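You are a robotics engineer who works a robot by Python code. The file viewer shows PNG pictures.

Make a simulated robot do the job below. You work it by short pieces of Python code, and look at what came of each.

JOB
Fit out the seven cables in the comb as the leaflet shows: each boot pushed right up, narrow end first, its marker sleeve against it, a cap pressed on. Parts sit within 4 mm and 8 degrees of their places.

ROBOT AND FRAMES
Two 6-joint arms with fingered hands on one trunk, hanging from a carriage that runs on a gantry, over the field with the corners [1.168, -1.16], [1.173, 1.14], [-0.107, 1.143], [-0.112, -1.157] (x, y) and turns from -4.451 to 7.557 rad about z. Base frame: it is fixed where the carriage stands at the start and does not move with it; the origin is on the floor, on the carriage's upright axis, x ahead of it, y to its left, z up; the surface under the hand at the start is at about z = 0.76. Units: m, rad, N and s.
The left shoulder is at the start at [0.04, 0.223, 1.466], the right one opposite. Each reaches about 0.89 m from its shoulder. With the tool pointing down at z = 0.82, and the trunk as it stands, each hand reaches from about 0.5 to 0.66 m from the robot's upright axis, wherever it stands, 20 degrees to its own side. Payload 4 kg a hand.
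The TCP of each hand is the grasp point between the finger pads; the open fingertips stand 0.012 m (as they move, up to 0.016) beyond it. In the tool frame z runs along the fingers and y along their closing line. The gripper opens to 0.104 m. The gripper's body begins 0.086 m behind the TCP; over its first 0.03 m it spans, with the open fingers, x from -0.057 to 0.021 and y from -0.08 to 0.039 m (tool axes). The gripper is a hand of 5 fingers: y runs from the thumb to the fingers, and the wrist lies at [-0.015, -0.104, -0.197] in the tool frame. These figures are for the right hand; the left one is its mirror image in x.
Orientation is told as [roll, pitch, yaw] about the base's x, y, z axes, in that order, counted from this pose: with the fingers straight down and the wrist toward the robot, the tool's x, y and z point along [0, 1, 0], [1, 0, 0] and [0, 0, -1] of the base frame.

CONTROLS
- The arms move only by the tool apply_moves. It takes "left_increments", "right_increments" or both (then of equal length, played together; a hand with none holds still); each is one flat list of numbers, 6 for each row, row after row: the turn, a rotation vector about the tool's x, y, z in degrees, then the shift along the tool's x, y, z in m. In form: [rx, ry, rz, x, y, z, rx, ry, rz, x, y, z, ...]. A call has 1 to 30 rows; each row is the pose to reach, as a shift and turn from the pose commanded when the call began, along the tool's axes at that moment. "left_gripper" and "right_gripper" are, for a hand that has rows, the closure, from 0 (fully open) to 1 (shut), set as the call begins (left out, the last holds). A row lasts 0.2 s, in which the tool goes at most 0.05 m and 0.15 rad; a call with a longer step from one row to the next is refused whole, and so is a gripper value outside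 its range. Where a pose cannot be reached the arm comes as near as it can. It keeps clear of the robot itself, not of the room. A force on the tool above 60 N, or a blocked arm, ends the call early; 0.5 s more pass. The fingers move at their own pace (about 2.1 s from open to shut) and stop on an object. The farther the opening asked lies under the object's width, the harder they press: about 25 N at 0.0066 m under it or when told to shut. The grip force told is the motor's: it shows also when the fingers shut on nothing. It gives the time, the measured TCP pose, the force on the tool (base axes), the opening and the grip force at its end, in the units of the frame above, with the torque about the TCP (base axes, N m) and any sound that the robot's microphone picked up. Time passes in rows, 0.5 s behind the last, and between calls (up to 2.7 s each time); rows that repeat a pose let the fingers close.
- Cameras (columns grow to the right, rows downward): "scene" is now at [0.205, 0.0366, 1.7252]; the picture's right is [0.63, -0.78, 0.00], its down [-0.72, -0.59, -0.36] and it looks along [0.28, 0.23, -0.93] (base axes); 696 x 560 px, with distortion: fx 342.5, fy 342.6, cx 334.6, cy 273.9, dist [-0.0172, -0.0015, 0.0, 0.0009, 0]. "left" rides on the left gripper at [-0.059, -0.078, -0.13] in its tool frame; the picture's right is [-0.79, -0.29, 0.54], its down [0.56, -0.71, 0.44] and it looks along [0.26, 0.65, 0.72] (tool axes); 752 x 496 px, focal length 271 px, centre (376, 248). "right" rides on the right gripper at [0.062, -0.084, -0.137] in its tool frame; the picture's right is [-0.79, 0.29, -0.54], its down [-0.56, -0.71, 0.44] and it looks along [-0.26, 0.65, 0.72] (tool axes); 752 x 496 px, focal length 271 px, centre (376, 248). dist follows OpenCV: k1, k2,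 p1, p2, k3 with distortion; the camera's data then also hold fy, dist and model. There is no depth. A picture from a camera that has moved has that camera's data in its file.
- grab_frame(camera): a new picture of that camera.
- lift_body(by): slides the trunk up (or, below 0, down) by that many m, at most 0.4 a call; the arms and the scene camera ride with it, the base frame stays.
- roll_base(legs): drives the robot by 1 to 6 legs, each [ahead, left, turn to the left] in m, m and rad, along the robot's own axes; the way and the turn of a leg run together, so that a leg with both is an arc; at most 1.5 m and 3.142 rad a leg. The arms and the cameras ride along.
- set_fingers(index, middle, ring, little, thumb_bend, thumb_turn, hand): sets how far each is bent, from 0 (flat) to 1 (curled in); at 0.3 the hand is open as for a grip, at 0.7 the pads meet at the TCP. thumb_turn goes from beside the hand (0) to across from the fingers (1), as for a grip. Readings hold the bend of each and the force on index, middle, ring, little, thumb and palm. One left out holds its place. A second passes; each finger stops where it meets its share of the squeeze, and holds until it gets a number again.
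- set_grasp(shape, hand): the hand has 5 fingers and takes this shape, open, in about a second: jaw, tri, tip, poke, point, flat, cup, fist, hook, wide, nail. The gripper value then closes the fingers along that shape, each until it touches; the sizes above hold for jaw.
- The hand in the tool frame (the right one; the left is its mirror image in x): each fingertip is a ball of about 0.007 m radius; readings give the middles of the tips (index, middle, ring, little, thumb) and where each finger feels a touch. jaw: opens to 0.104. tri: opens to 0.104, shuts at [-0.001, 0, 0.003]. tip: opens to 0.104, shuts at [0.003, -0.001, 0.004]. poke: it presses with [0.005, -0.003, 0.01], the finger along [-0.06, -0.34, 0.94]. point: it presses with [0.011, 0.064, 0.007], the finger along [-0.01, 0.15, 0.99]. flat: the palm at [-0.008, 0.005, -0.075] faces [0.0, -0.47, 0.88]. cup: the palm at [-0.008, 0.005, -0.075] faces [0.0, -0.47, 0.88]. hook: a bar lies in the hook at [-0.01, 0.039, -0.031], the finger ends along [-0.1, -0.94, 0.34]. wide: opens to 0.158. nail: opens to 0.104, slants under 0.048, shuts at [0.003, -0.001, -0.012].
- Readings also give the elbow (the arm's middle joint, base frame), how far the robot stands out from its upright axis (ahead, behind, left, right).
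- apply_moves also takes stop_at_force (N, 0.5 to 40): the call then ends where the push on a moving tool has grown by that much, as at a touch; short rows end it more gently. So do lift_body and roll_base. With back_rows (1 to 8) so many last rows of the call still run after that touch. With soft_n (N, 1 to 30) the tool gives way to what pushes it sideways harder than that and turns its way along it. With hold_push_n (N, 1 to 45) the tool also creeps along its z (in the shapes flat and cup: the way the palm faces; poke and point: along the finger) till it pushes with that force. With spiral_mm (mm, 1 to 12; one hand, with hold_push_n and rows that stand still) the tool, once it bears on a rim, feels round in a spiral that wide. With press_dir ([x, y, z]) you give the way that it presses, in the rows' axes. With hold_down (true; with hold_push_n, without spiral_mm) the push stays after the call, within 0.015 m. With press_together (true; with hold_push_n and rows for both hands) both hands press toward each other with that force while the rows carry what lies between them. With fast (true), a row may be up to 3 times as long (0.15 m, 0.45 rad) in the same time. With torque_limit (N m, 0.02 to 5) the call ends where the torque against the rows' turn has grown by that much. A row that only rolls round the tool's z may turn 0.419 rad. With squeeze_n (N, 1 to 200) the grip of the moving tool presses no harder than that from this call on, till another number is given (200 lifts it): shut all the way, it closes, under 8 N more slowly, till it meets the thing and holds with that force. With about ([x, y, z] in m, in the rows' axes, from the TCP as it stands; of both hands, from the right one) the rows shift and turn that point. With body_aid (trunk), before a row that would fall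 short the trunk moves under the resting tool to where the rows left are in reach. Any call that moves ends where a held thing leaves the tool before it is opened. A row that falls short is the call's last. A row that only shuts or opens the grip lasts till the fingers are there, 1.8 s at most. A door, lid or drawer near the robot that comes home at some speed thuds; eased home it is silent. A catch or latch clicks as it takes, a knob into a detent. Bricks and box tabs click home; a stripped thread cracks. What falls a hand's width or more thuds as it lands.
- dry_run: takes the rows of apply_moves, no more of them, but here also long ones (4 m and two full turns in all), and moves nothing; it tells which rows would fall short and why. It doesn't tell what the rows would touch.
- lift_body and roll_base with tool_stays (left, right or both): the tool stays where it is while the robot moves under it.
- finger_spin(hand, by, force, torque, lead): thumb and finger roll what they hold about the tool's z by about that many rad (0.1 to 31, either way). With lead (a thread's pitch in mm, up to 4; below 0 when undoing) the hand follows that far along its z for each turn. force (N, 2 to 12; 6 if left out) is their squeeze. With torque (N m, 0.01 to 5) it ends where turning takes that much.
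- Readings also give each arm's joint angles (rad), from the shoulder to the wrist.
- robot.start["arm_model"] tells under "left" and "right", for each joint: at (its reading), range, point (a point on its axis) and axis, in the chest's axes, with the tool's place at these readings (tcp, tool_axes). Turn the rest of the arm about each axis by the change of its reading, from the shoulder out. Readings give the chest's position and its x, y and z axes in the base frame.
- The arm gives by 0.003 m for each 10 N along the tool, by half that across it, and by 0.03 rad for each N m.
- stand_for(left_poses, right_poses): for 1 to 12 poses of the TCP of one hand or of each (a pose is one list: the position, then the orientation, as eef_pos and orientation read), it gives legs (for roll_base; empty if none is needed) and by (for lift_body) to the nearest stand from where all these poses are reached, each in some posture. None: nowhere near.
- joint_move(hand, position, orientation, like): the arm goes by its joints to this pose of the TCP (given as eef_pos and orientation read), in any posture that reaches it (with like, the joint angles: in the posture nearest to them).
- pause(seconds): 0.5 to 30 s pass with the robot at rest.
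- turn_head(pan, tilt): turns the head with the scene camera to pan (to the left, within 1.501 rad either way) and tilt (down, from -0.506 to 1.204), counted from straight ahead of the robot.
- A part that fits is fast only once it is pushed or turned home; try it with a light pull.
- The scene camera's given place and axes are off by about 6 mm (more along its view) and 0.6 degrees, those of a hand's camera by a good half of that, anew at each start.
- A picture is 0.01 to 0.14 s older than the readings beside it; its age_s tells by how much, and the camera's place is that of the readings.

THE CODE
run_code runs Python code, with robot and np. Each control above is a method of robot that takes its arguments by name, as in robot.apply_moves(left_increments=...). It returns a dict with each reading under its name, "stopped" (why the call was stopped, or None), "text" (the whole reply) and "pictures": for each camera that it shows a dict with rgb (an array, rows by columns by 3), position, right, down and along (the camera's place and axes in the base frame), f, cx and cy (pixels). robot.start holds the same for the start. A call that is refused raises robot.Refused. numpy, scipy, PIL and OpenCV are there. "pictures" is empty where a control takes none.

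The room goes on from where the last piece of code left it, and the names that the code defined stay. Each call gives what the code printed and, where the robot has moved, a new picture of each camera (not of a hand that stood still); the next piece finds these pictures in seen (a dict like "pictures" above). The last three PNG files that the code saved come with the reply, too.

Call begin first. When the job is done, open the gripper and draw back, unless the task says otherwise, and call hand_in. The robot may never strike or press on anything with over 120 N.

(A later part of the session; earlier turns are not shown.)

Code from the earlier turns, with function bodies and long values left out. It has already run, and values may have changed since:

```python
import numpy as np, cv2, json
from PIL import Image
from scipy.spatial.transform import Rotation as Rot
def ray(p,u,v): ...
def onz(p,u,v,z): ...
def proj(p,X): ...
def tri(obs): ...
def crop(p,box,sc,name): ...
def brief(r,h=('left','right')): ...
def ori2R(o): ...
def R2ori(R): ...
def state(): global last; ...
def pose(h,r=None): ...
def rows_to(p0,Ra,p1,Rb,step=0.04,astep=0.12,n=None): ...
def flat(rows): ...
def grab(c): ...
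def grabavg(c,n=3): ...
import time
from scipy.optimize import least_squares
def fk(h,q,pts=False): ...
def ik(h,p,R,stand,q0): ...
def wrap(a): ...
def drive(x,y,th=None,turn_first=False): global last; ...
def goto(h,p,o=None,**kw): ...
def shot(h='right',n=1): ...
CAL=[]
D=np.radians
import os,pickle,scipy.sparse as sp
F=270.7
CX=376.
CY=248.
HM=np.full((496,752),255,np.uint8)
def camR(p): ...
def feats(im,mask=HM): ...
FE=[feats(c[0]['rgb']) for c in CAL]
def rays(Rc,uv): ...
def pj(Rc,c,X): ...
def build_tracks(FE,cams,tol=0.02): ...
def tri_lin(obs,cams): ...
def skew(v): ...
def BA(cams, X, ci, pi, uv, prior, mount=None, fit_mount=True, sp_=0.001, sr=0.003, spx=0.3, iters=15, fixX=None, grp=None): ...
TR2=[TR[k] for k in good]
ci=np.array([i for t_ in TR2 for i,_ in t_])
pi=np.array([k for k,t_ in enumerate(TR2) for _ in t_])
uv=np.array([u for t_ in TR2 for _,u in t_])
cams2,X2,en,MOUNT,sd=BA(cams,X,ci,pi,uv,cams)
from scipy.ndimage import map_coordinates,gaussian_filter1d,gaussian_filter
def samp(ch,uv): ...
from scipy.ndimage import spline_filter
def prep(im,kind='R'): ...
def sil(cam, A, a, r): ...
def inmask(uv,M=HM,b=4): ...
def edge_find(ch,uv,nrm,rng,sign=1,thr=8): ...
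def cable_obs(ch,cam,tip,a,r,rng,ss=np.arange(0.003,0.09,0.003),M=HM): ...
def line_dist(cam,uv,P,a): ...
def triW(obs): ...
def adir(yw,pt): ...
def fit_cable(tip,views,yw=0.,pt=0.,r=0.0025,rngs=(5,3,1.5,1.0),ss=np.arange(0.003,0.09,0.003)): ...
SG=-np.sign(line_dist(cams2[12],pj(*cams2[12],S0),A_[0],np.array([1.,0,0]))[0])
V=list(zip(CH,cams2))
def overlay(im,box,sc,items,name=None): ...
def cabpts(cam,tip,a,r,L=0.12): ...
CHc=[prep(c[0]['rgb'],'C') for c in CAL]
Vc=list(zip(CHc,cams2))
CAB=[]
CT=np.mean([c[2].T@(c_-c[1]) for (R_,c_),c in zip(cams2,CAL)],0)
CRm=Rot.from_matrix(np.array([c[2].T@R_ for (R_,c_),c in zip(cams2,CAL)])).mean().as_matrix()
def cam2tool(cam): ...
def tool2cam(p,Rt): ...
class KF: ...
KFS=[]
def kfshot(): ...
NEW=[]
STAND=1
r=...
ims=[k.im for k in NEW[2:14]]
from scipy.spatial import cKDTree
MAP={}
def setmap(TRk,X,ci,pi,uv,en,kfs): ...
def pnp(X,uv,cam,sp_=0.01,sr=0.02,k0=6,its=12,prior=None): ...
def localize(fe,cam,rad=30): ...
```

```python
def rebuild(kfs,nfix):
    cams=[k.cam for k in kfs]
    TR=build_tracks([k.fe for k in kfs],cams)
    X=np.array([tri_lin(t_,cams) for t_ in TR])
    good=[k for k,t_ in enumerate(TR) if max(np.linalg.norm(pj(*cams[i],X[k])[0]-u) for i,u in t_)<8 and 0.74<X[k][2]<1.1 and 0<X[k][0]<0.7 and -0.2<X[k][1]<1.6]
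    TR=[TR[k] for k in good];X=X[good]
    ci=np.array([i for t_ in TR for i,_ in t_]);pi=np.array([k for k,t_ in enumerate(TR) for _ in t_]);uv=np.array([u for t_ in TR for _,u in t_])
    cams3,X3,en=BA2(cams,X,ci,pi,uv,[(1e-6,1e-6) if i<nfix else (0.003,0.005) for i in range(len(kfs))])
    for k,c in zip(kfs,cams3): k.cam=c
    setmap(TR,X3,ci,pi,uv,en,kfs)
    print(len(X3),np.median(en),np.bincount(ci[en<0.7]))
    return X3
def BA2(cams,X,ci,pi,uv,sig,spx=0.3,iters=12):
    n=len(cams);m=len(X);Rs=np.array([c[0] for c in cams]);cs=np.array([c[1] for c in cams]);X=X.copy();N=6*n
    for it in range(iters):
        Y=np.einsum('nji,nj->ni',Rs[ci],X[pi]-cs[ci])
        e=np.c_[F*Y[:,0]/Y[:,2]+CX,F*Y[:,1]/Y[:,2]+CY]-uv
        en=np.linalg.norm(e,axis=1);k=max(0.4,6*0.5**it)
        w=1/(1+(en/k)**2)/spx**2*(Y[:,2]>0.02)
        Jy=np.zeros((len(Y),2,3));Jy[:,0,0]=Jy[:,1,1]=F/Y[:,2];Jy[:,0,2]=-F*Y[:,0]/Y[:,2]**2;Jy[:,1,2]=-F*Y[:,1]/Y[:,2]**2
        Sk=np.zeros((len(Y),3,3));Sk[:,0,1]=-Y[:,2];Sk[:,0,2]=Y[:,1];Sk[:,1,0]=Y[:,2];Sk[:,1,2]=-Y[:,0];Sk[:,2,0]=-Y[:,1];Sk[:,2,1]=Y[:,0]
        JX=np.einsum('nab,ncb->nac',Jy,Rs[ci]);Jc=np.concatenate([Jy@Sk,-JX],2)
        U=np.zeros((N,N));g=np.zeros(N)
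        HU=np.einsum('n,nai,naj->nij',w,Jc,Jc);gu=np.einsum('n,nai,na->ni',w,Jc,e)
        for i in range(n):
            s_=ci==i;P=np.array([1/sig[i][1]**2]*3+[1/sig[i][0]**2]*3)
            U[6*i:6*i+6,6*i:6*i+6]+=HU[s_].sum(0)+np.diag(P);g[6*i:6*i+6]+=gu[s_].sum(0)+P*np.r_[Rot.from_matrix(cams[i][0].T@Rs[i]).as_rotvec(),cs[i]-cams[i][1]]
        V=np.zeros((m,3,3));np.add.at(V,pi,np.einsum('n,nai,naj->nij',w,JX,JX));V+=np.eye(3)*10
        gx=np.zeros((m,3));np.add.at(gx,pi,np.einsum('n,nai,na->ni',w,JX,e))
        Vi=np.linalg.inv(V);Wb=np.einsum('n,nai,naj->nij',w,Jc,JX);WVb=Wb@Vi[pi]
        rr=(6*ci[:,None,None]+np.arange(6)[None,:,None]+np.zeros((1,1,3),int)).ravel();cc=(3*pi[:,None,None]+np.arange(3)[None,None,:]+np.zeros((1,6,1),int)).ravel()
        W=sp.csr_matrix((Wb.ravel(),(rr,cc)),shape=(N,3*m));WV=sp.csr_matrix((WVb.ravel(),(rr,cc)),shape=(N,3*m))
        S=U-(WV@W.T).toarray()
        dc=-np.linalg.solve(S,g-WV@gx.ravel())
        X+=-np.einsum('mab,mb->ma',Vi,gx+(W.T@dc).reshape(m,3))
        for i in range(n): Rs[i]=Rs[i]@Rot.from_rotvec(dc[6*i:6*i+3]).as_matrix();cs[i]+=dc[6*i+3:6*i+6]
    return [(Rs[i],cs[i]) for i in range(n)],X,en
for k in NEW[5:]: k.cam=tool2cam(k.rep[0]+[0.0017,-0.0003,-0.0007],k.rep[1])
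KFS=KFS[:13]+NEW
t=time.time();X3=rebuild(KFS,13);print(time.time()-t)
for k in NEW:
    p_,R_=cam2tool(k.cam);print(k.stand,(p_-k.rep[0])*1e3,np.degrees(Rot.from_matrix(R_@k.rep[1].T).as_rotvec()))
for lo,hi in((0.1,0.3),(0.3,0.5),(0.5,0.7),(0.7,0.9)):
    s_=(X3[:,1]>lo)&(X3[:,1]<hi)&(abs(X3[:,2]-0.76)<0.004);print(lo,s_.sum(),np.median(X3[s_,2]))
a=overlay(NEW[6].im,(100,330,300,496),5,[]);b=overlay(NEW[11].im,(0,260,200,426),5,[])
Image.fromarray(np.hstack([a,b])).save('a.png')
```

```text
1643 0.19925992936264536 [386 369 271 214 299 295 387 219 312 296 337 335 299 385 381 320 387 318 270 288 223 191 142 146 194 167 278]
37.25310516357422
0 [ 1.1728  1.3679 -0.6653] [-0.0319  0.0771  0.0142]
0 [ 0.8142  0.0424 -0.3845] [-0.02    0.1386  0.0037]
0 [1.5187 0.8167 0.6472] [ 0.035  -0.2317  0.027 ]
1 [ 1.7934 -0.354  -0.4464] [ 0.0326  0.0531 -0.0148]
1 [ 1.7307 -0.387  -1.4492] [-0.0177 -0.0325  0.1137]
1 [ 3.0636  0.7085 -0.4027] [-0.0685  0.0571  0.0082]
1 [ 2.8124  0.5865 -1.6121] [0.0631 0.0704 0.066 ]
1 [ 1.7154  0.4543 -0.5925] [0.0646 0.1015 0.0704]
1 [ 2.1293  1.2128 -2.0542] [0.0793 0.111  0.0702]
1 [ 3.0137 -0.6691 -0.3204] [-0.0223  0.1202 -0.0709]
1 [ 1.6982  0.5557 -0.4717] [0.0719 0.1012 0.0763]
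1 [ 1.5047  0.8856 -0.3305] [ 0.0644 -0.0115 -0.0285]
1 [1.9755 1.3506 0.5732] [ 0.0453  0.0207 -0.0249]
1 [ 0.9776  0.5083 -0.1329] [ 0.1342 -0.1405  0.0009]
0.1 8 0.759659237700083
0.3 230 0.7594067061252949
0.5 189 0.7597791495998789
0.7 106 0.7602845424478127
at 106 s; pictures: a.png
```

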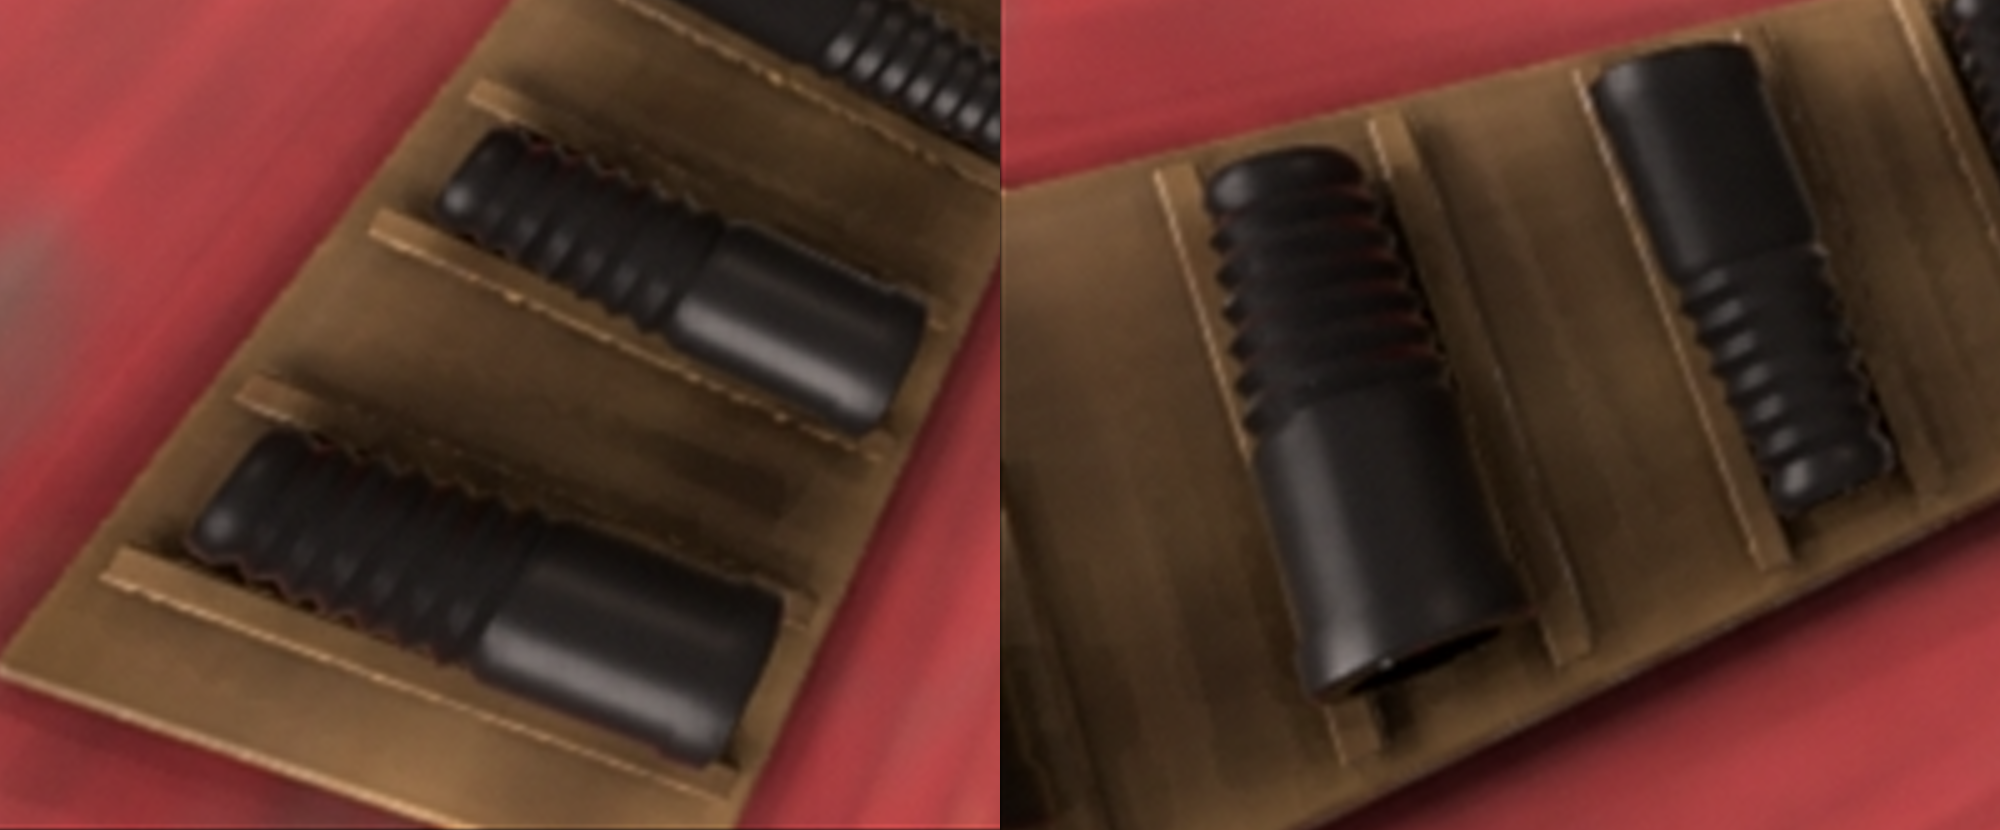

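```python
def triK(obs):
    cams=[k.cam for k,_ in obs];X=tri_lin([(i,u) for i,(k,u) in enumerate(obs)],cams)
    return X,[np.round(pj(*k.cam,X)[0]-u,1) for k,u in obs]
A,e=triK([(NEW[6],(194,365)),(NEW[11],(56,296))]);print(A,e)
B,e=triK([(NEW[6],(280,403)),(NEW[11],(84,390))]);print(B,e)
def unwrap(im,cam,P,a,s0,s1,w=0.012,res=0.0001):
    v=cam[1]-P;v=v-a*(v@a);v/=np.linalg.norm(v);n=np.cross(a,v)
    S,T=np.meshgrid(np.arange(s0,s1,res),np.arange(-w,w+res/2,res))
    uv=pj(*cam,(P+S[...,None]*a+T[...,None]*n).reshape(-1,3)).reshape(S.shape+(2,)).astype(np.float32)
    return cv2.remap(im,uv[...,0],uv[...,1],cv2.INTER_CUBIC)
a=(B-A)/np.linalg.norm(B-A)
ims=[]
for j in (6,7,9,10,11,13):
    u=unwrap(NEW[j].im,NEW[j].cam,A,a,-0.01,0.065).copy()
    u=np.clip(u.astype(float)*1.8,0,255).astype(np.uint8)
    for x in range(0,750,50): u[:8 if x%100 else 16,x]=(0,255,0)
    for y in range(20,241,50): u[y,:10]=(0,255,0)
    ims.append(u[:,:750])
Image.fromarray(np.hstack([np.vstack(ims[:3]),np.vstack(ims[3:])])).save('a.png')
```

```text
[0.5557 0.291  0.774 ] [array([ 0. , -0.1]), array([-0.1,  0. ])]
[0.6098 0.2912 0.7814] [array([0. , 0.2]), array([ 0.2, -0.2])]
at 106 s; pictures: a.png
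```

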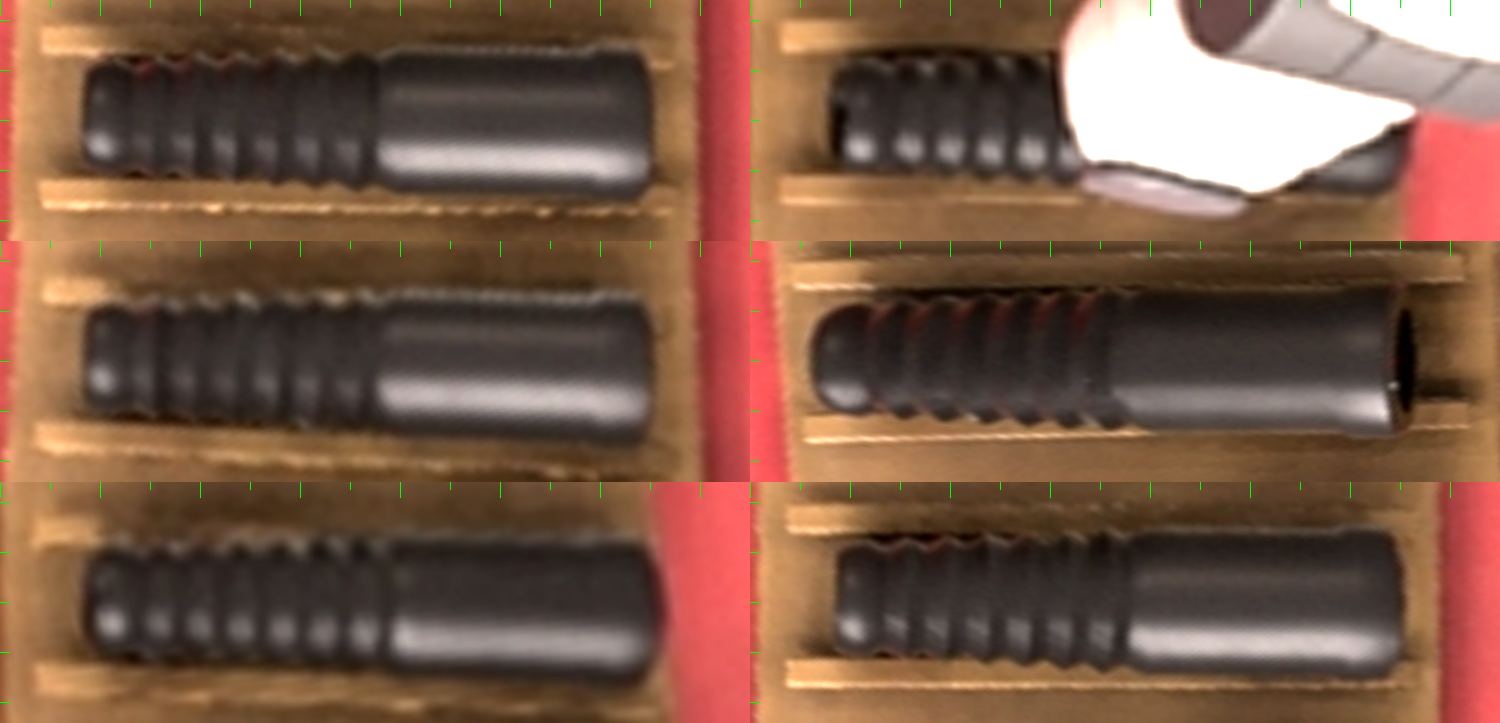

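```python
def prepk(im,kind):
    im=im.astype(np.float32);R,G,B=im[...,0],im[...,1],im[...,2]
    if kind=='boot': ch=255*(R-B)/(R+B+30)
    elif kind=='R': ch=R
    return spline_filter(ch,3)
PROF={'boot':dict(L=0.056,s=np.r_[np.arange(0.002,0.028,0.001),np.arange(0.031,0.049,0.001)],r=lambda s:np.where(s<0.0295,0.0051+0.0013*s/0.029,0.007),re=(0.005,0.007))}
def part_obs(ch,cam,P,a,pr,dr,rng,M=HM,sign=1,thr=6):
    ss=pr['s'];A=P+np.outer(ss,a);ca=pj(*cam,A);out=[]
    for side,S in enumerate(sil(cam,A,a,pr['r'](ss)+dr)):
        uv=pj(*cam,S);t_=pj(*cam,S+a*1e-3)-uv;n=np.c_[t_[:,1],-t_[:,0]];n/=np.linalg.norm(n,axis=1,keepdims=True)
        n*=np.sign(((uv-ca)*n).sum(1))[:,None]
        e,ok,gm=edge_find(ch,uv,n,rng,sign=sign,thr=thr);ok&=inmask(uv,M,2)
        out.append((ss[ok],e[ok]))
    return out
def end_obs(ch,cam,P,a,pr,end,rng=0.004,M=HM,sign=1):
    E=P+a*pr['L']*end;o=a*(1 if end else -1);v=cam[1]-E;vp=v-a*(v@a);vp/=np.linalg.norm(vp)
    E=E+pr['re'][end]*vp*(1 if v@o<0 else -1)
    s_=np.arange(-rng,rng,0.00005);uv=pj(*cam,E+np.outer(s_,o))
    if not inmask(uv,M,2).all(): return None
    g=gaussian_filter1d(samp(ch,uv),8,order=1);g=g*sign if sign else abs(g)
    return s_[g.argmax()]*(1 if end else -1)
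def fit_part(pr,P,yw,pt,views,rngs=(5,3,2,1.5),fixang=False,sign=1,thr=6):
    P=np.array(P,float);dr=0
    for rng in rngs:
        a=adir(yw,pt);e1=np.cross([0,0,1.],a);e1/=np.linalg.norm(e1);e2=np.cross(a,e1)
        O=[(cam,part_obs(ch,cam,P,a,pr,dr,rng,sign=sign,thr=thr)) for ch,cam in views]
        def f(x):
            Q=P+x[0]*e1+x[1]*e2;a=adir(x[2],x[3]);o=[[(x[2]-yw)*(1000 if fixang else 1),(x[3]-pt)*(1000 if fixang else 1)]]
            for cam,ob in O:
                for side,(s_,e) in enumerate(ob):
                    if len(e): o.append((line_dist(cam,e,Q,a)+(1 if side==0 else -1)*(pr['r'](s_)+x[4])*SG)*F/np.linalg.norm(cam[1]-Q))
            return np.concatenate(o)
        so=least_squares(f,[0,0,yw,pt,dr],loss='soft_l1',f_scale=0.4,x_scale=[1e-3,1e-3,1e-2,1e-2,1e-3]);x=so.x
        P=P+x[0]*e1+x[1]*e2;yw,pt,dr=x[2:];a=adir(yw,pt)
        ds=[[d for d in (end_obs(ch,cam,P,a,pr,end,sign=sign) for ch,cam in views) if d is not None] for end in(0,1)]
        m=[np.median(d) for d in ds if len(d)]
        if m: P=P+a*np.mean(m)
    return dict(P=P,a=a,yw=yw,pt=pt,dr=dr,res=np.median(abs(so.fun)),n=len(so.fun),dL=m[-1]-m[0] if m else 0)
VB=[(prepk(k.im,'boot'),k.cam) for k in NEW[3:]]
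BOOT=[]
for i in range(7):
    rev=i in(2,5);y=0.291+(i-1)*0.033
    best=None
    for dy in (-0.002,0,0.002):
        o=fit_part(PROF['boot'],[0.610 if rev else 0.554,y+dy,0.776],np.pi if rev else 0,0,VB)
        if best is None or o['res']<best['res']: best=o
    BOOT.append(best);print(i,best['P'],best['P']+best['a']*0.056,np.round([best['dr']*1e3,best['res'],best['n'],best['dL']*1e3],2))
def partpts(cam,pr,P,a,dr=0):
    ss=np.linspace(0,pr['L'],15);A=P+np.outer(ss,a);e1=np.cross([0,0,1.],a);e1/=np.linalg.norm(e1);e2=np.cross(a,e1)
    t=np.linspace(0,2*np.pi,12,endpoint=False);ring=np.outer(np.cos(t),e1)+np.outer(np.sin(t),e2)
    return pj(*cam,np.vstack(list(sil(cam,A,a,pr['r'](ss)+dr))+[P+ring*pr['re'][0],P+a*pr['L']+ring*pr['re'][1]]))
k=NEW[6];overlay(k.im,(100,170,400,496),3.5,[(partpts(k.cam,PROF['boot'],b['P'],b['a']),(0,255,0)) for b in BOOT],'a.png')
r=goto('right',[0.62,0.40,0.88],D([0,0,90]))
Z=[0,0,0,0,0,0]
for shp in('tri','tip'):
    last=robot.set_grasp(shape=shp,hand='right')
    for g in (0.7,0.78,0.86,0.92):
        last=robot.apply_moves(right_increments=Z,right_gripper=g)
        print(shp,g,last['right_gripper_width'],last['right_fingertips'],last['right_bend'])
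```

```text
0 [0.5544 0.2592 0.7742] [0.6103 0.2605 0.7771] [  0.63   0.27 567.    -1.6 ]
1 [0.5545 0.2918 0.774 ] [0.6102 0.2913 0.7801] [  0.35   0.24 758.    -1.8 ]
2 [0.611  0.3246 0.7753] [0.5551 0.3246 0.7793] [  0.32   0.2  834.    -2.65]
3 [0.5539 0.3582 0.7752] [0.6098 0.3591 0.779 ] [  0.76   0.2  962.    -2.15]
4 [0.5538 0.3911 0.7757] [0.6097 0.3921 0.7789] [  0.79   0.2  964.    -2.35]
5 [0.6103 0.4238 0.7768] [0.5544 0.4247 0.7795] [  0.71   0.34 933.    -3.2 ]
6 [0.5534 0.4567 0.777 ] [0.6093 0.4574 0.7804] [  0.55   0.39 882.    -2.8 ]
tri 0.7 0.0305 [[0.0082, 0.023, 0.0038], [-0.0096, 0.0228, 0.0038], [-0.0267, -0.0075, -0.0562], [-0.0415, -0.0096, -0.0633], [-0.0005, -0.0238, 0.0029]] [0.58, 0.58, 0.95, 0.96, 0.58, 1.0]
tri 0.78 0.0218 [[0.0074, 0.0176, 0.0036], [-0.0105, 0.0174, 0.0037], [-0.0258, -0.0082, -0.0543], [-0.0415, -0.0096, -0.0633], [-0.0001, -0.0184, 0.0037]] [0.62, 0.62, 0.95, 0.96, 0.62, 1.0]
tri 0.86 0.015 [[0.007, 0.0148, 0.0038], [-0.0107, 0.0137, 0.0035], [-0.0258, -0.0082, -0.0543], [-0.0415, -0.0096, -0.0633], [0.0002, -0.0149, 0.0033]] [0.64, 0.65, 0.95, 0.96, 0.64, 1.0]
tri 0.92 0.0085 [[0.0056, 0.0078, 0.0028], [-0.0095, 0.0073, 0.0025], [-0.0259, -0.0062, -0.058], [-0.0416, -0.01, -0.0632], [0.0015, -0.0038, 0.0003]] [0.7, 0.71, 0.97, 0.97, 0.66, 1.0]
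tip 0.7 0.0318 [[0.0068, 0.021, 0.0033], [-0.0094, -0.0033, -0.0469], [-0.0261, -0.0063, -0.0559], [-0.0422, -0.01, -0.0618], [0.0003, -0.024, 0.0032]] [0.59, 0.93, 0.95, 0.96, 0.57, 1.0]
tip 0.78 0.0209 [[0.0074, 0.0169, 0.0047], [-0.0094, -0.0033, -0.0469], [-0.0258, -0.0065, -0.0546], [-0.0424, -0.0096, -0.0621], [0.0003, -0.0176, 0.003]] [0.63, 0.93, 0.95, 0.96, 0.62, 1.0]
tip 0.86 0.0101 [[0.0071, 0.0129, 0.0042], [-0.0094, -0.0033, -0.0469], [-0.0258, -0.0065, -0.0546], [-0.0424, -0.0096, -0.0621], [0.0005, -0.0145, 0.003]] [0.65, 0.93, 0.95, 0.96, 0.66, 1.0]
tip 0.92 0.0082 [[0.0055, 0.0097, 0.0043], [-0.0094, -0.0033, -0.0469], [-0.0258, -0.0065, -0.0546], [-0.0424, -0.0096, -0.0621], [-0.0003, -0.0128, 0.0033]] [0.67, 0.93, 0.95, 0.96, 0.66, 1.0]
at 119 s; pictures: scene, right, a.png
```

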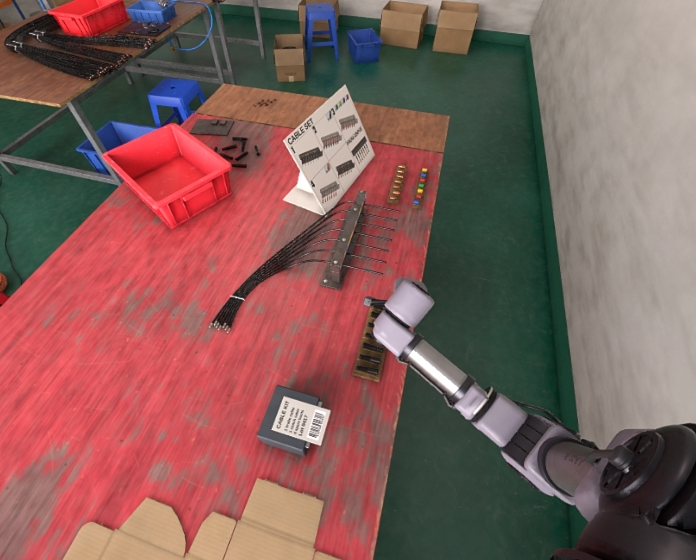

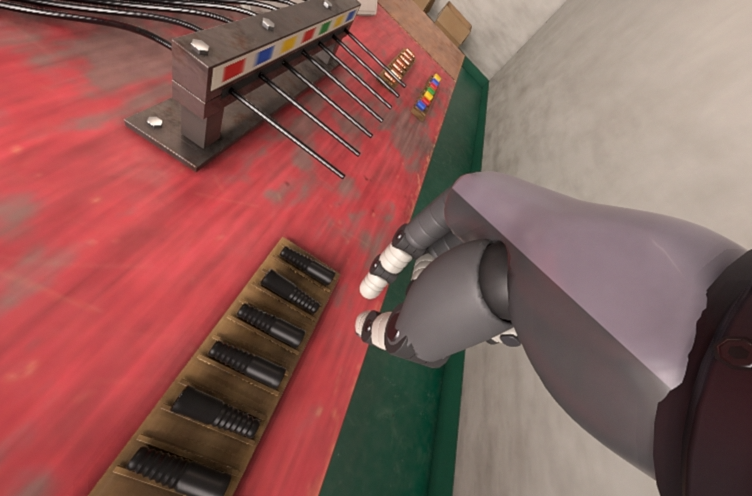

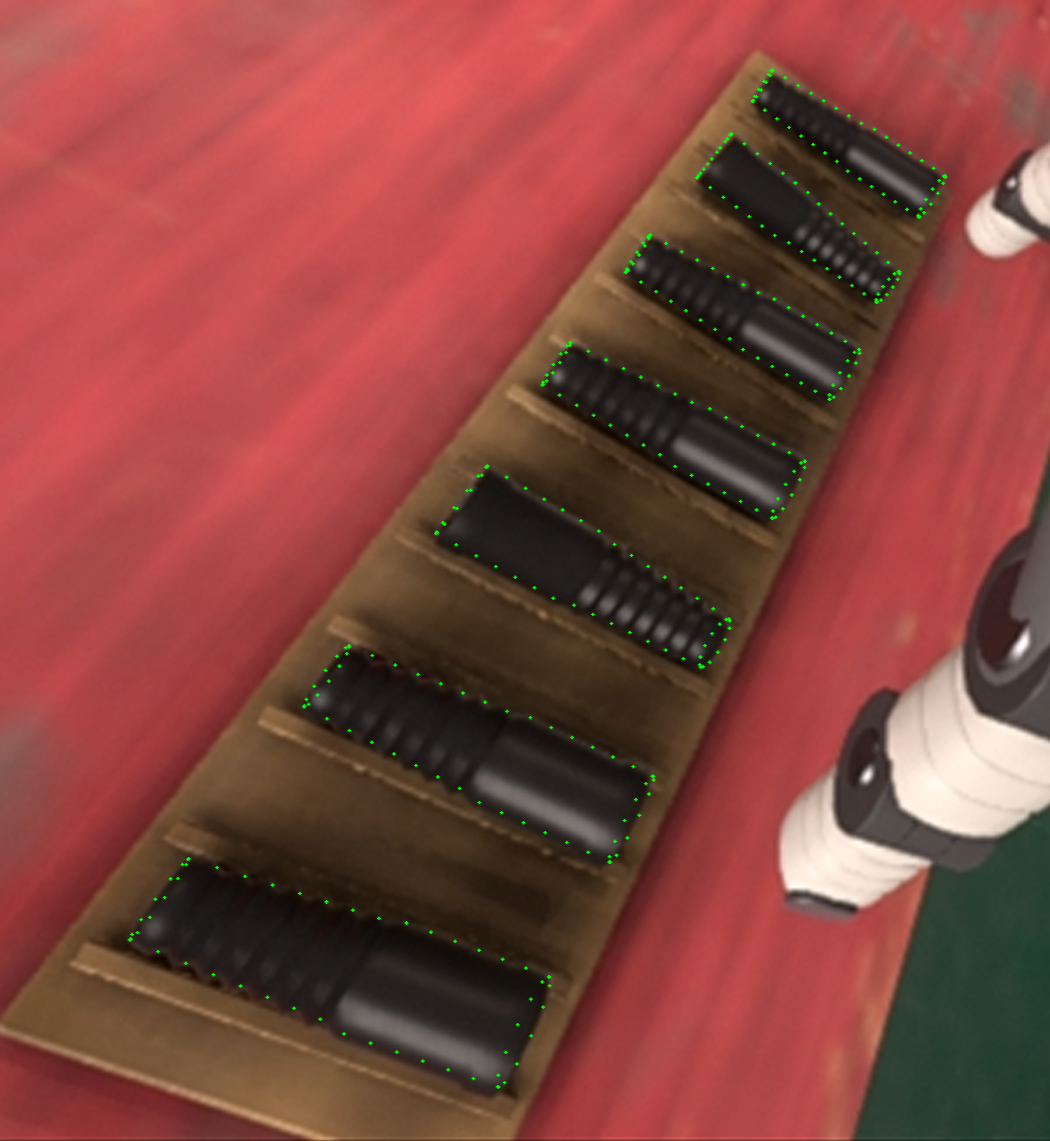

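```python
def ortho(im,cam,x0,x1,y0,y1,z,res=0.0001):
    Xg,Yg=np.meshgrid(np.arange(x0,x1,res),np.arange(y1,y0,-res))
    uv=pj(*cam,np.c_[Xg.ravel(),Yg.ravel(),np.full(Xg.size,z)]).reshape(Xg.shape+(2,)).astype(np.float32)
    return cv2.remap(im,uv[...,0],uv[...,1],cv2.INTER_CUBIC)
def zscan(kfs,x0,x1,y0,y1,zs):
    out=[]
    for z in zs:
        I=[ortho(k.im,k.cam,x0,x1,y0,y1,z,0.0004)[...,0].astype(float) for k in kfs]
        I=[gaussian_filter(i,1)-gaussian_filter(i,5) for i in I];I=np.array([(i-i.mean()).ravel()/i.std() for i in I])
        out.append((I.mean(0)**2).mean())
    return zs[np.argmax(out)],np.max(out)
zs=np.arange(0.762,0.778,0.0002);ks=[NEW[j] for j in(6,7,8,9,10,12,13)]
print('floor',zscan(ks,0.56,0.60,0.303,0.312,zs),zscan(ks,0.56,0.60,0.336,0.345,zs),zscan(ks,0.56,0.60,0.369,0.378,zs))
print('edge',zscan(ks,0.542,0.551,0.27,0.38,zs))
ims=[]
for z in (0.770,0.772):
  ims.append(np.hstack([np.clip(ortho(NEW[j].im,NEW[j].cam,0.543,0.59,0.275,0.34,z)*1.6,0,255).astype(np.uint8) for j in(7,6,11)]))
Image.fromarray(np.vstack(ims)).save('a.png')
```

```text
floor (np.float64(0.7699999999999991), np.float64(0.4242616955625851)) (np.float64(0.7729999999999988), np.float64(0.4950213419058767)) (np.float64(0.7737999999999987), np.float64(0.41572477402513036))
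edge (np.float64(0.7703999999999991), np.float64(0.695033511827738))
at 119 s; pictures: a.png
```

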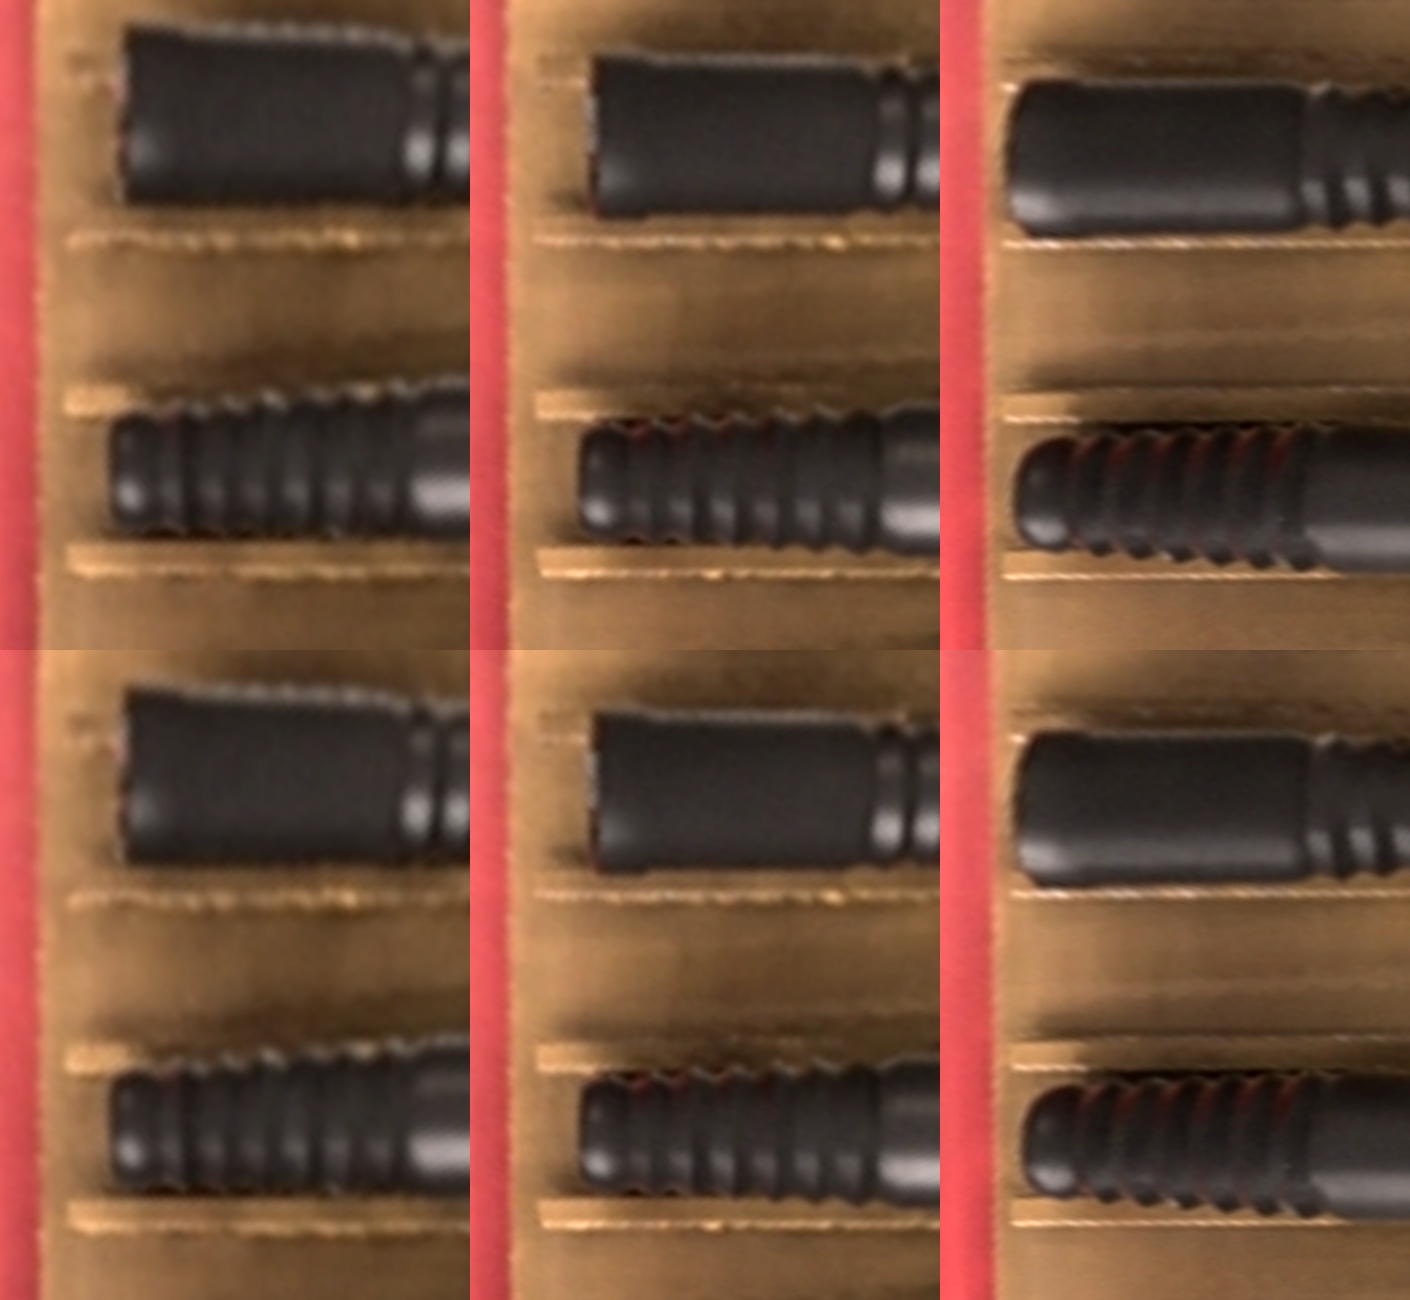

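```python
HM2=np.full((496,752),255,np.uint8)
cv2.fillPoly(HM2,[np.array([[352,290],[380,240],[450,162],[520,160],[752,225],[752,496],[640,496],[520,390],[500,355],[440,385],[380,375],[340,345],[340,310]])],0)
OFF=[np.eye(3),np.zeros(3)]
def rep2map():
    p,R=pose('right');return OFF[0]@p+OFF[1],OFF[0]@R
CUR=None;K=None
def loc(fresh=False,rad=25,quiet=True):
    global CUR,K
    if fresh: state()
    k=KF();p=shot();k.im=p['rgb'];k.fe=feats(k.im,HM2);k.rep=pose('right');k.stand=STAND
    g=rep2map()
    k.cam,n,sd=localize(k.fe,tool2cam(*g),rad);k.n=n;k.sd=sd
    k.tool=cam2tool(k.cam);K=k
    jump=np.linalg.norm(k.tool[0]-g[0])
    if n<25 or sd[3:].max()>0.0006 or jump>0.012: print('LOC weak',n,sd[3:]*1e3,jump)
    if n>=15:
        CUR=k.tool;OFF[0]=CUR[1]@k.rep[1].T;OFF[1]=CUR[0]-OFF[0]@k.rep[0]
    else: CUR=g
    return CUR
def mv(p,R=None,step=0.04,astep=0.12,hold=1,n=None,**kw):
    global CUR,last
    p=np.array(p,float);R=CUR[1] if R is None else R
    rows=rows_to(CUR[0],CUR[1],p,R,step,astep,n);rows+=[rows[-1]]*hold
    assert len(rows)<=30
    last=robot.apply_moves(right_increments=flat(rows),**kw)
    g=rep2map();e=np.linalg.norm(g[0]-p)
    if last['stopped']: print('STOPPED:',last['stopped']);CUR=g
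    elif e>0.006: print('SHORT by',round(e,4),last['text'][:200]);CUR=g
    else: CUR=(p,R)
    return last
def err(p,R): return (CUR[0]-p)*1e3,np.degrees(Rot.from_matrix(CUR[1]@R.T).as_rotvec())
def servo(p,R,tol=0.0004,its=3,**kw):
    for i in range(its):
        mv(p,R,**kw);kw.pop('right_gripper',None);loc();e=err(p,R)
        if np.linalg.norm(e[0])<tol*1e3 and np.linalg.norm(e[1])<0.5: break
    return e
def RT(yaw=90,roll=0,pitch=0): return ori2R(D([roll,pitch,yaw]))
last=robot.set_grasp(shape='tri',hand='right')
last=robot.apply_moves(right_increments=Z,right_gripper=0.78)
t=time.time();loc();print(time.time()-t,K.n,CUR[0])
T=np.array([0.593,0.4572,0.81])
for d in ([0,0,0],[0,0,0],[0,0.0005,0],[0,0.001,0],[0,0.0005,0],[0,0,0],[0,0,0.0005],[0,0,0.001],[0,0,0],[0,0,0]):
    mv(T+d,RT(90.3));loc();print(d,*err(T+d,RT(90.3)),K.n,K.sd[3:]*1e3)
```

```text
3.4976999759674072 258 [0.6206 0.3996 0.8799]
[0, 0, 0] [-1.8026  1.1379 -0.4057] [0.0078 0.0518 0.1728] 109 [0.1672 0.0708 0.1088]
[0, 0, 0] [ 0.0256 -0.3941 -0.234 ] [ 0.0014  0.0552 -0.2955] 116 [0.1711 0.0733 0.1085]
[0, 0.0005, 0] [0.5977 0.4141 0.8891] [-0.0076 -0.0201  0.1894] 121 [0.189  0.074  0.1176]
[0, 0.001, 0] [-0.4443 -0.4036 -0.2013] [0.0019 0.0278 0.1555] 115 [0.1592 0.0701 0.1083]
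[0, 0.0005, 0] [ 0.4937  0.3457 -0.3163] [-0.006   0.0302 -0.3328] 124 [0.145  0.0684 0.0996]
[0, 0, 0] [ 0.1018 -0.4504 -0.217 ] [-0.0088 -0.0218  0.151 ] 101 [0.1744 0.0734 0.1191]
[0, 0, 0.0005] [-0.1051 -0.4152 -0.6267] [-0.0223  0.0058  0.1939] 135 [0.1746 0.0685 0.1057]
[0, 0, 0.001] [0.4365 0.8649 0.8124] [-0.0042  0.0586 -0.323 ] 111 [0.161  0.0741 0.1169]
[0, 0, 0] [-0.2479 -0.6674 -0.4562] [0.0103 0.1018 0.1309] 115 [0.183  0.0778 0.1256]
[0, 0, 0] [-0.1373  0.6906  0.0558] [ 0.1611 -0.4299  0.1587] 106 [0.1652 0.0716 0.1264]
at 129 s; pictures: scene, right
```

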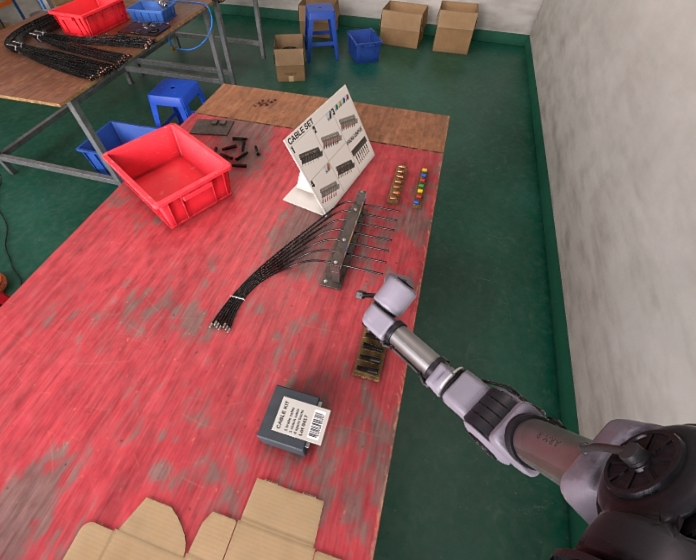

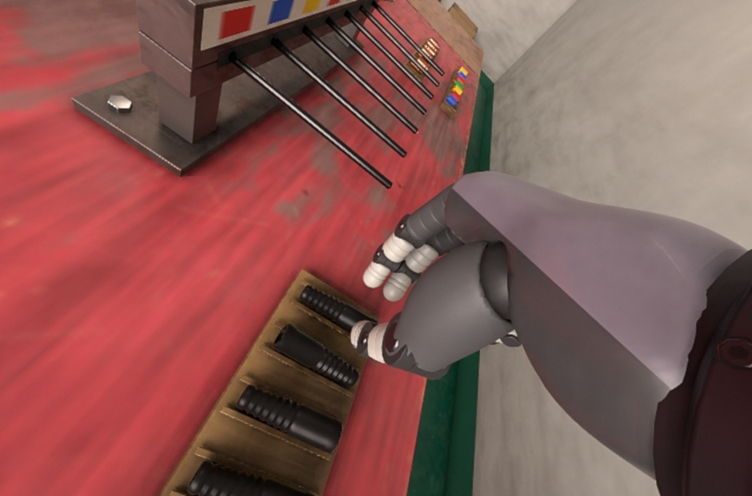

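```python
def mvp(p,R=None,dead=0.55,**kw):
    # leave tiny orientation errors alone
    if R is not None and np.degrees(np.linalg.norm(Rot.from_matrix(CUR[1]@R.T).as_rotvec()))<dead: R=CUR[1]
    return mv(p,R,**kw)
def servo(p,R,tol=0.0005,its=3,gain=0.7,**kw):
    p=np.array(p,float)
    for i in range(its):
        near=np.linalg.norm(CUR[0]-p)<0.0015
        mvp(CUR[0]+gain*(p-CUR[0]) if near else p,R,**kw);kw.pop('right_gripper',None);loc();e=err(p,R)
        if np.linalg.norm(e[0])<tol*1e3 and np.linalg.norm(e[1])<0.7: break
    return e
def ballpts(cam,c,r=0.007):
    v=c-cam[1];v/=np.linalg.norm(v);e1=np.cross(v,[0,0,1.]);e1/=np.linalg.norm(e1);e2=np.cross(v,e1);t=np.linspace(0,6.283,20)
    return pj(*cam,c+r*(np.outer(np.cos(t),e1)+np.outer(np.sin(t),e2)))
def tippts(k,idx=(0,1,4)):
    return [(ballpts(k.cam,k.tool[0]+k.tool[1]@np.array(last['right_fingertips'][i])),(0,255,255)) for i in idx]
print(servo([0.593,0.4572,0.792],RT(90.3),step=0.01))
a=overlay(K.im,(290,230,440,380),6,tippts(K)+[(partpts(K.cam,PROF['boot'],BOOT[6]['P'],BOOT[6]['a']),(0,255,0))])
r=mvp([0.593,0.4572,0.779],RT(90.3),step=0.001,stop_at_force=2.5);brief(r,'right');loc();print(CUR[0])
b=overlay(K.im,(290,230,440,380),6,tippts(K)+[(partpts(K.cam,PROF['boot'],BOOT[6]['P'],BOOT[6]['a']),(0,255,0))])
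Image.fromarray(np.hstack([a,b])).save('a.png');print(last['right_fingertips'])
```

```text
(array([0.7992, 0.8486, 0.2626]), array([ 0.1936, -0.3367,  0.1548]))
STOPPED: stopped in row 15 (right hand): the force on the tool changed by as much as was asked; the commanded pose now lies on the row's line, as far along as the tool got
t=134.5 stopped=stopped in row 15 (right hand): the force on the tool changed by as much as was asked; the commanded pose now lies on the row's line, as far along as the tool got base=[0.7522, -0.2272, 2.611] chestz=1.3756
 right: pos=[0.5908, 0.4573, 0.7826] ori=[-0.008, -0.001, 1.579] F=[0.7, 0.2, 0.8] M=[-0.04, -0.01, -0.01] w=0.0223 g=0.1 ff=[0.1, 0.0, 0.1, 0.1, 0.6, 0.0]
[0.5921 0.4576 0.782 ]
[[0.0068, 0.0186, 0.0035], [-0.0105, 0.0183, 0.0043], [-0.0258, -0.0065, -0.0546], [-0.0424, -0.0096, -0.0621], [-0.0004, -0.0203, 0.0029]]
at 134 s; pictures: scene, right, a.png
```

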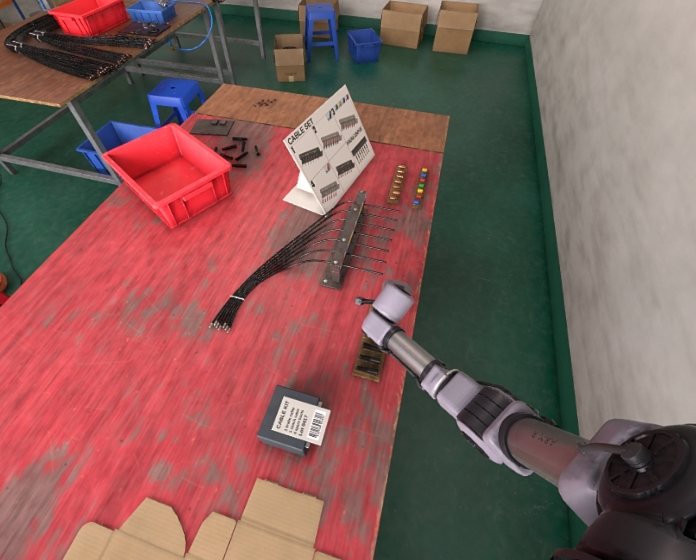

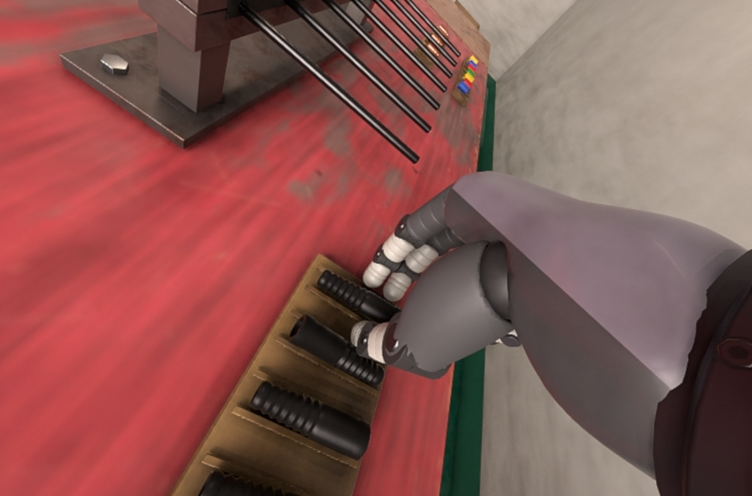

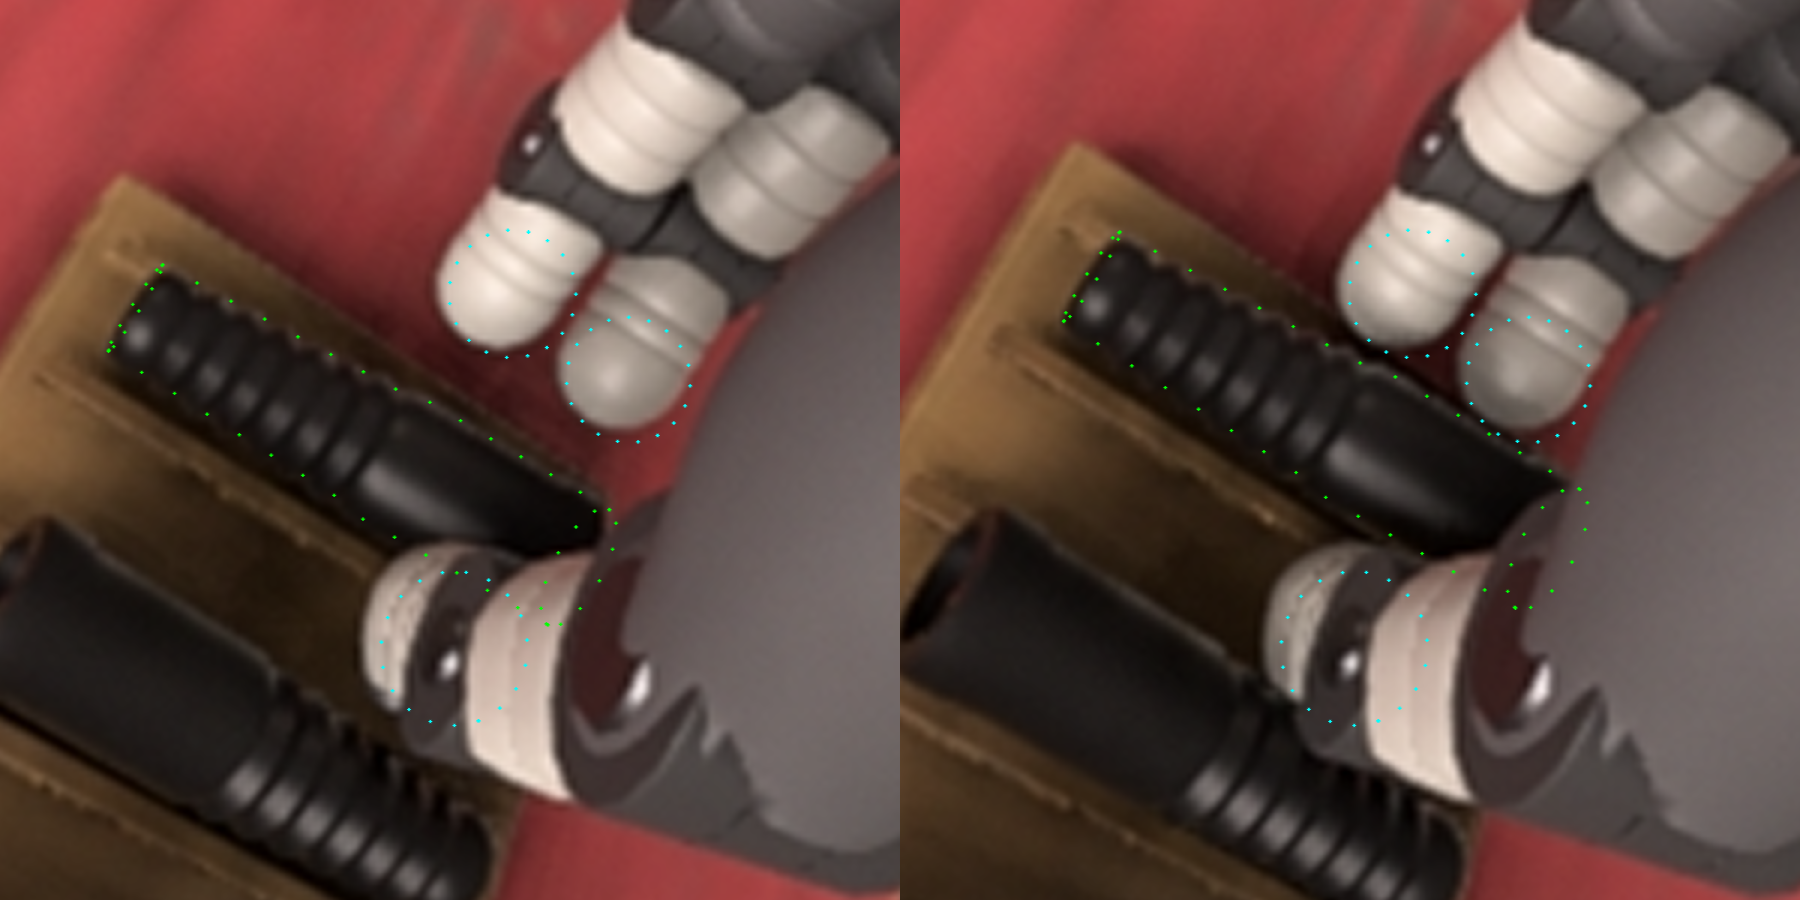

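```python
mv(CUR[0]+[0,0,0.0003],hold=0)
last=robot.apply_moves(right_increments=Z,right_gripper=1.0,squeeze_n=10);brief(last,'right');print(last['right_fingertips'])
loc();KG=K
a=overlay(K.im,(290,230,440,380),6,[(partpts(K.cam,PROF['boot'],BOOT[6]['P'],BOOT[6]['a']),(0,255,0))])
Pt=CUR[1].T@(BOOT[6]['P']-CUR[0]);at=CUR[1].T@BOOT[6]['a'];print(Pt,at)
mv(CUR[0]+[0,0,0.03],step=0.006);brief(last,'right');loc()
b=overlay(K.im,(290,230,440,380),6,[(partpts(K.cam,PROF['boot'],CUR[0]+CUR[1]@Pt,CUR[1]@at),(0,255,0))])
Image.fromarray(np.hstack([a,b])).save('a.png');print(last['right_fingertips'])
```

```text
t=136.2 stopped=None base=[0.7522, -0.2272, 2.611] chestz=1.3756
 right: pos=[0.5915, 0.4557, 0.7815] ori=[-0.008, -0.001, 1.579] F=[-0.4, -0.5, 0.9] M=[0.01, 0.03, 0.02] w=0.0111 g=9.3 ff=[1.5, 1.2, 0.0, 0.0, 3.1, 0.0]
[[0.0071, 0.0129, 0.005], [-0.0104, 0.0133, 0.0039], [-0.0258, -0.0065, -0.0546], [-0.0424, -0.0096, -0.0621], [-0.0003, -0.015, 0.0024]]
[0.0389 0.0003 0.0052] [-0.9987  0.004  -0.0518]
t=137.9 stopped=None base=[0.7522, -0.2272, 2.611] chestz=1.3756
 right: pos=[0.5919, 0.4559, 0.812] ori=[-0.008, -0.001, 1.579] F=[0.2, -1.2, 0.2] M=[0.03, 0.01, 0.01] w=0.0104 g=9.4 ff=[4.9, 4.2, 0.0, 0.0, 9.0, 0.0]
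[[0.0071, 0.0129, 0.005], [-0.0099, 0.0121, 0.0038], [-0.0272, -0.0048, -0.0646], [-0.0425, -0.0081, -0.0706], [-0.0006, -0.0135, 0.0026]]
at 138 s; pictures: scene, right, a.png
```

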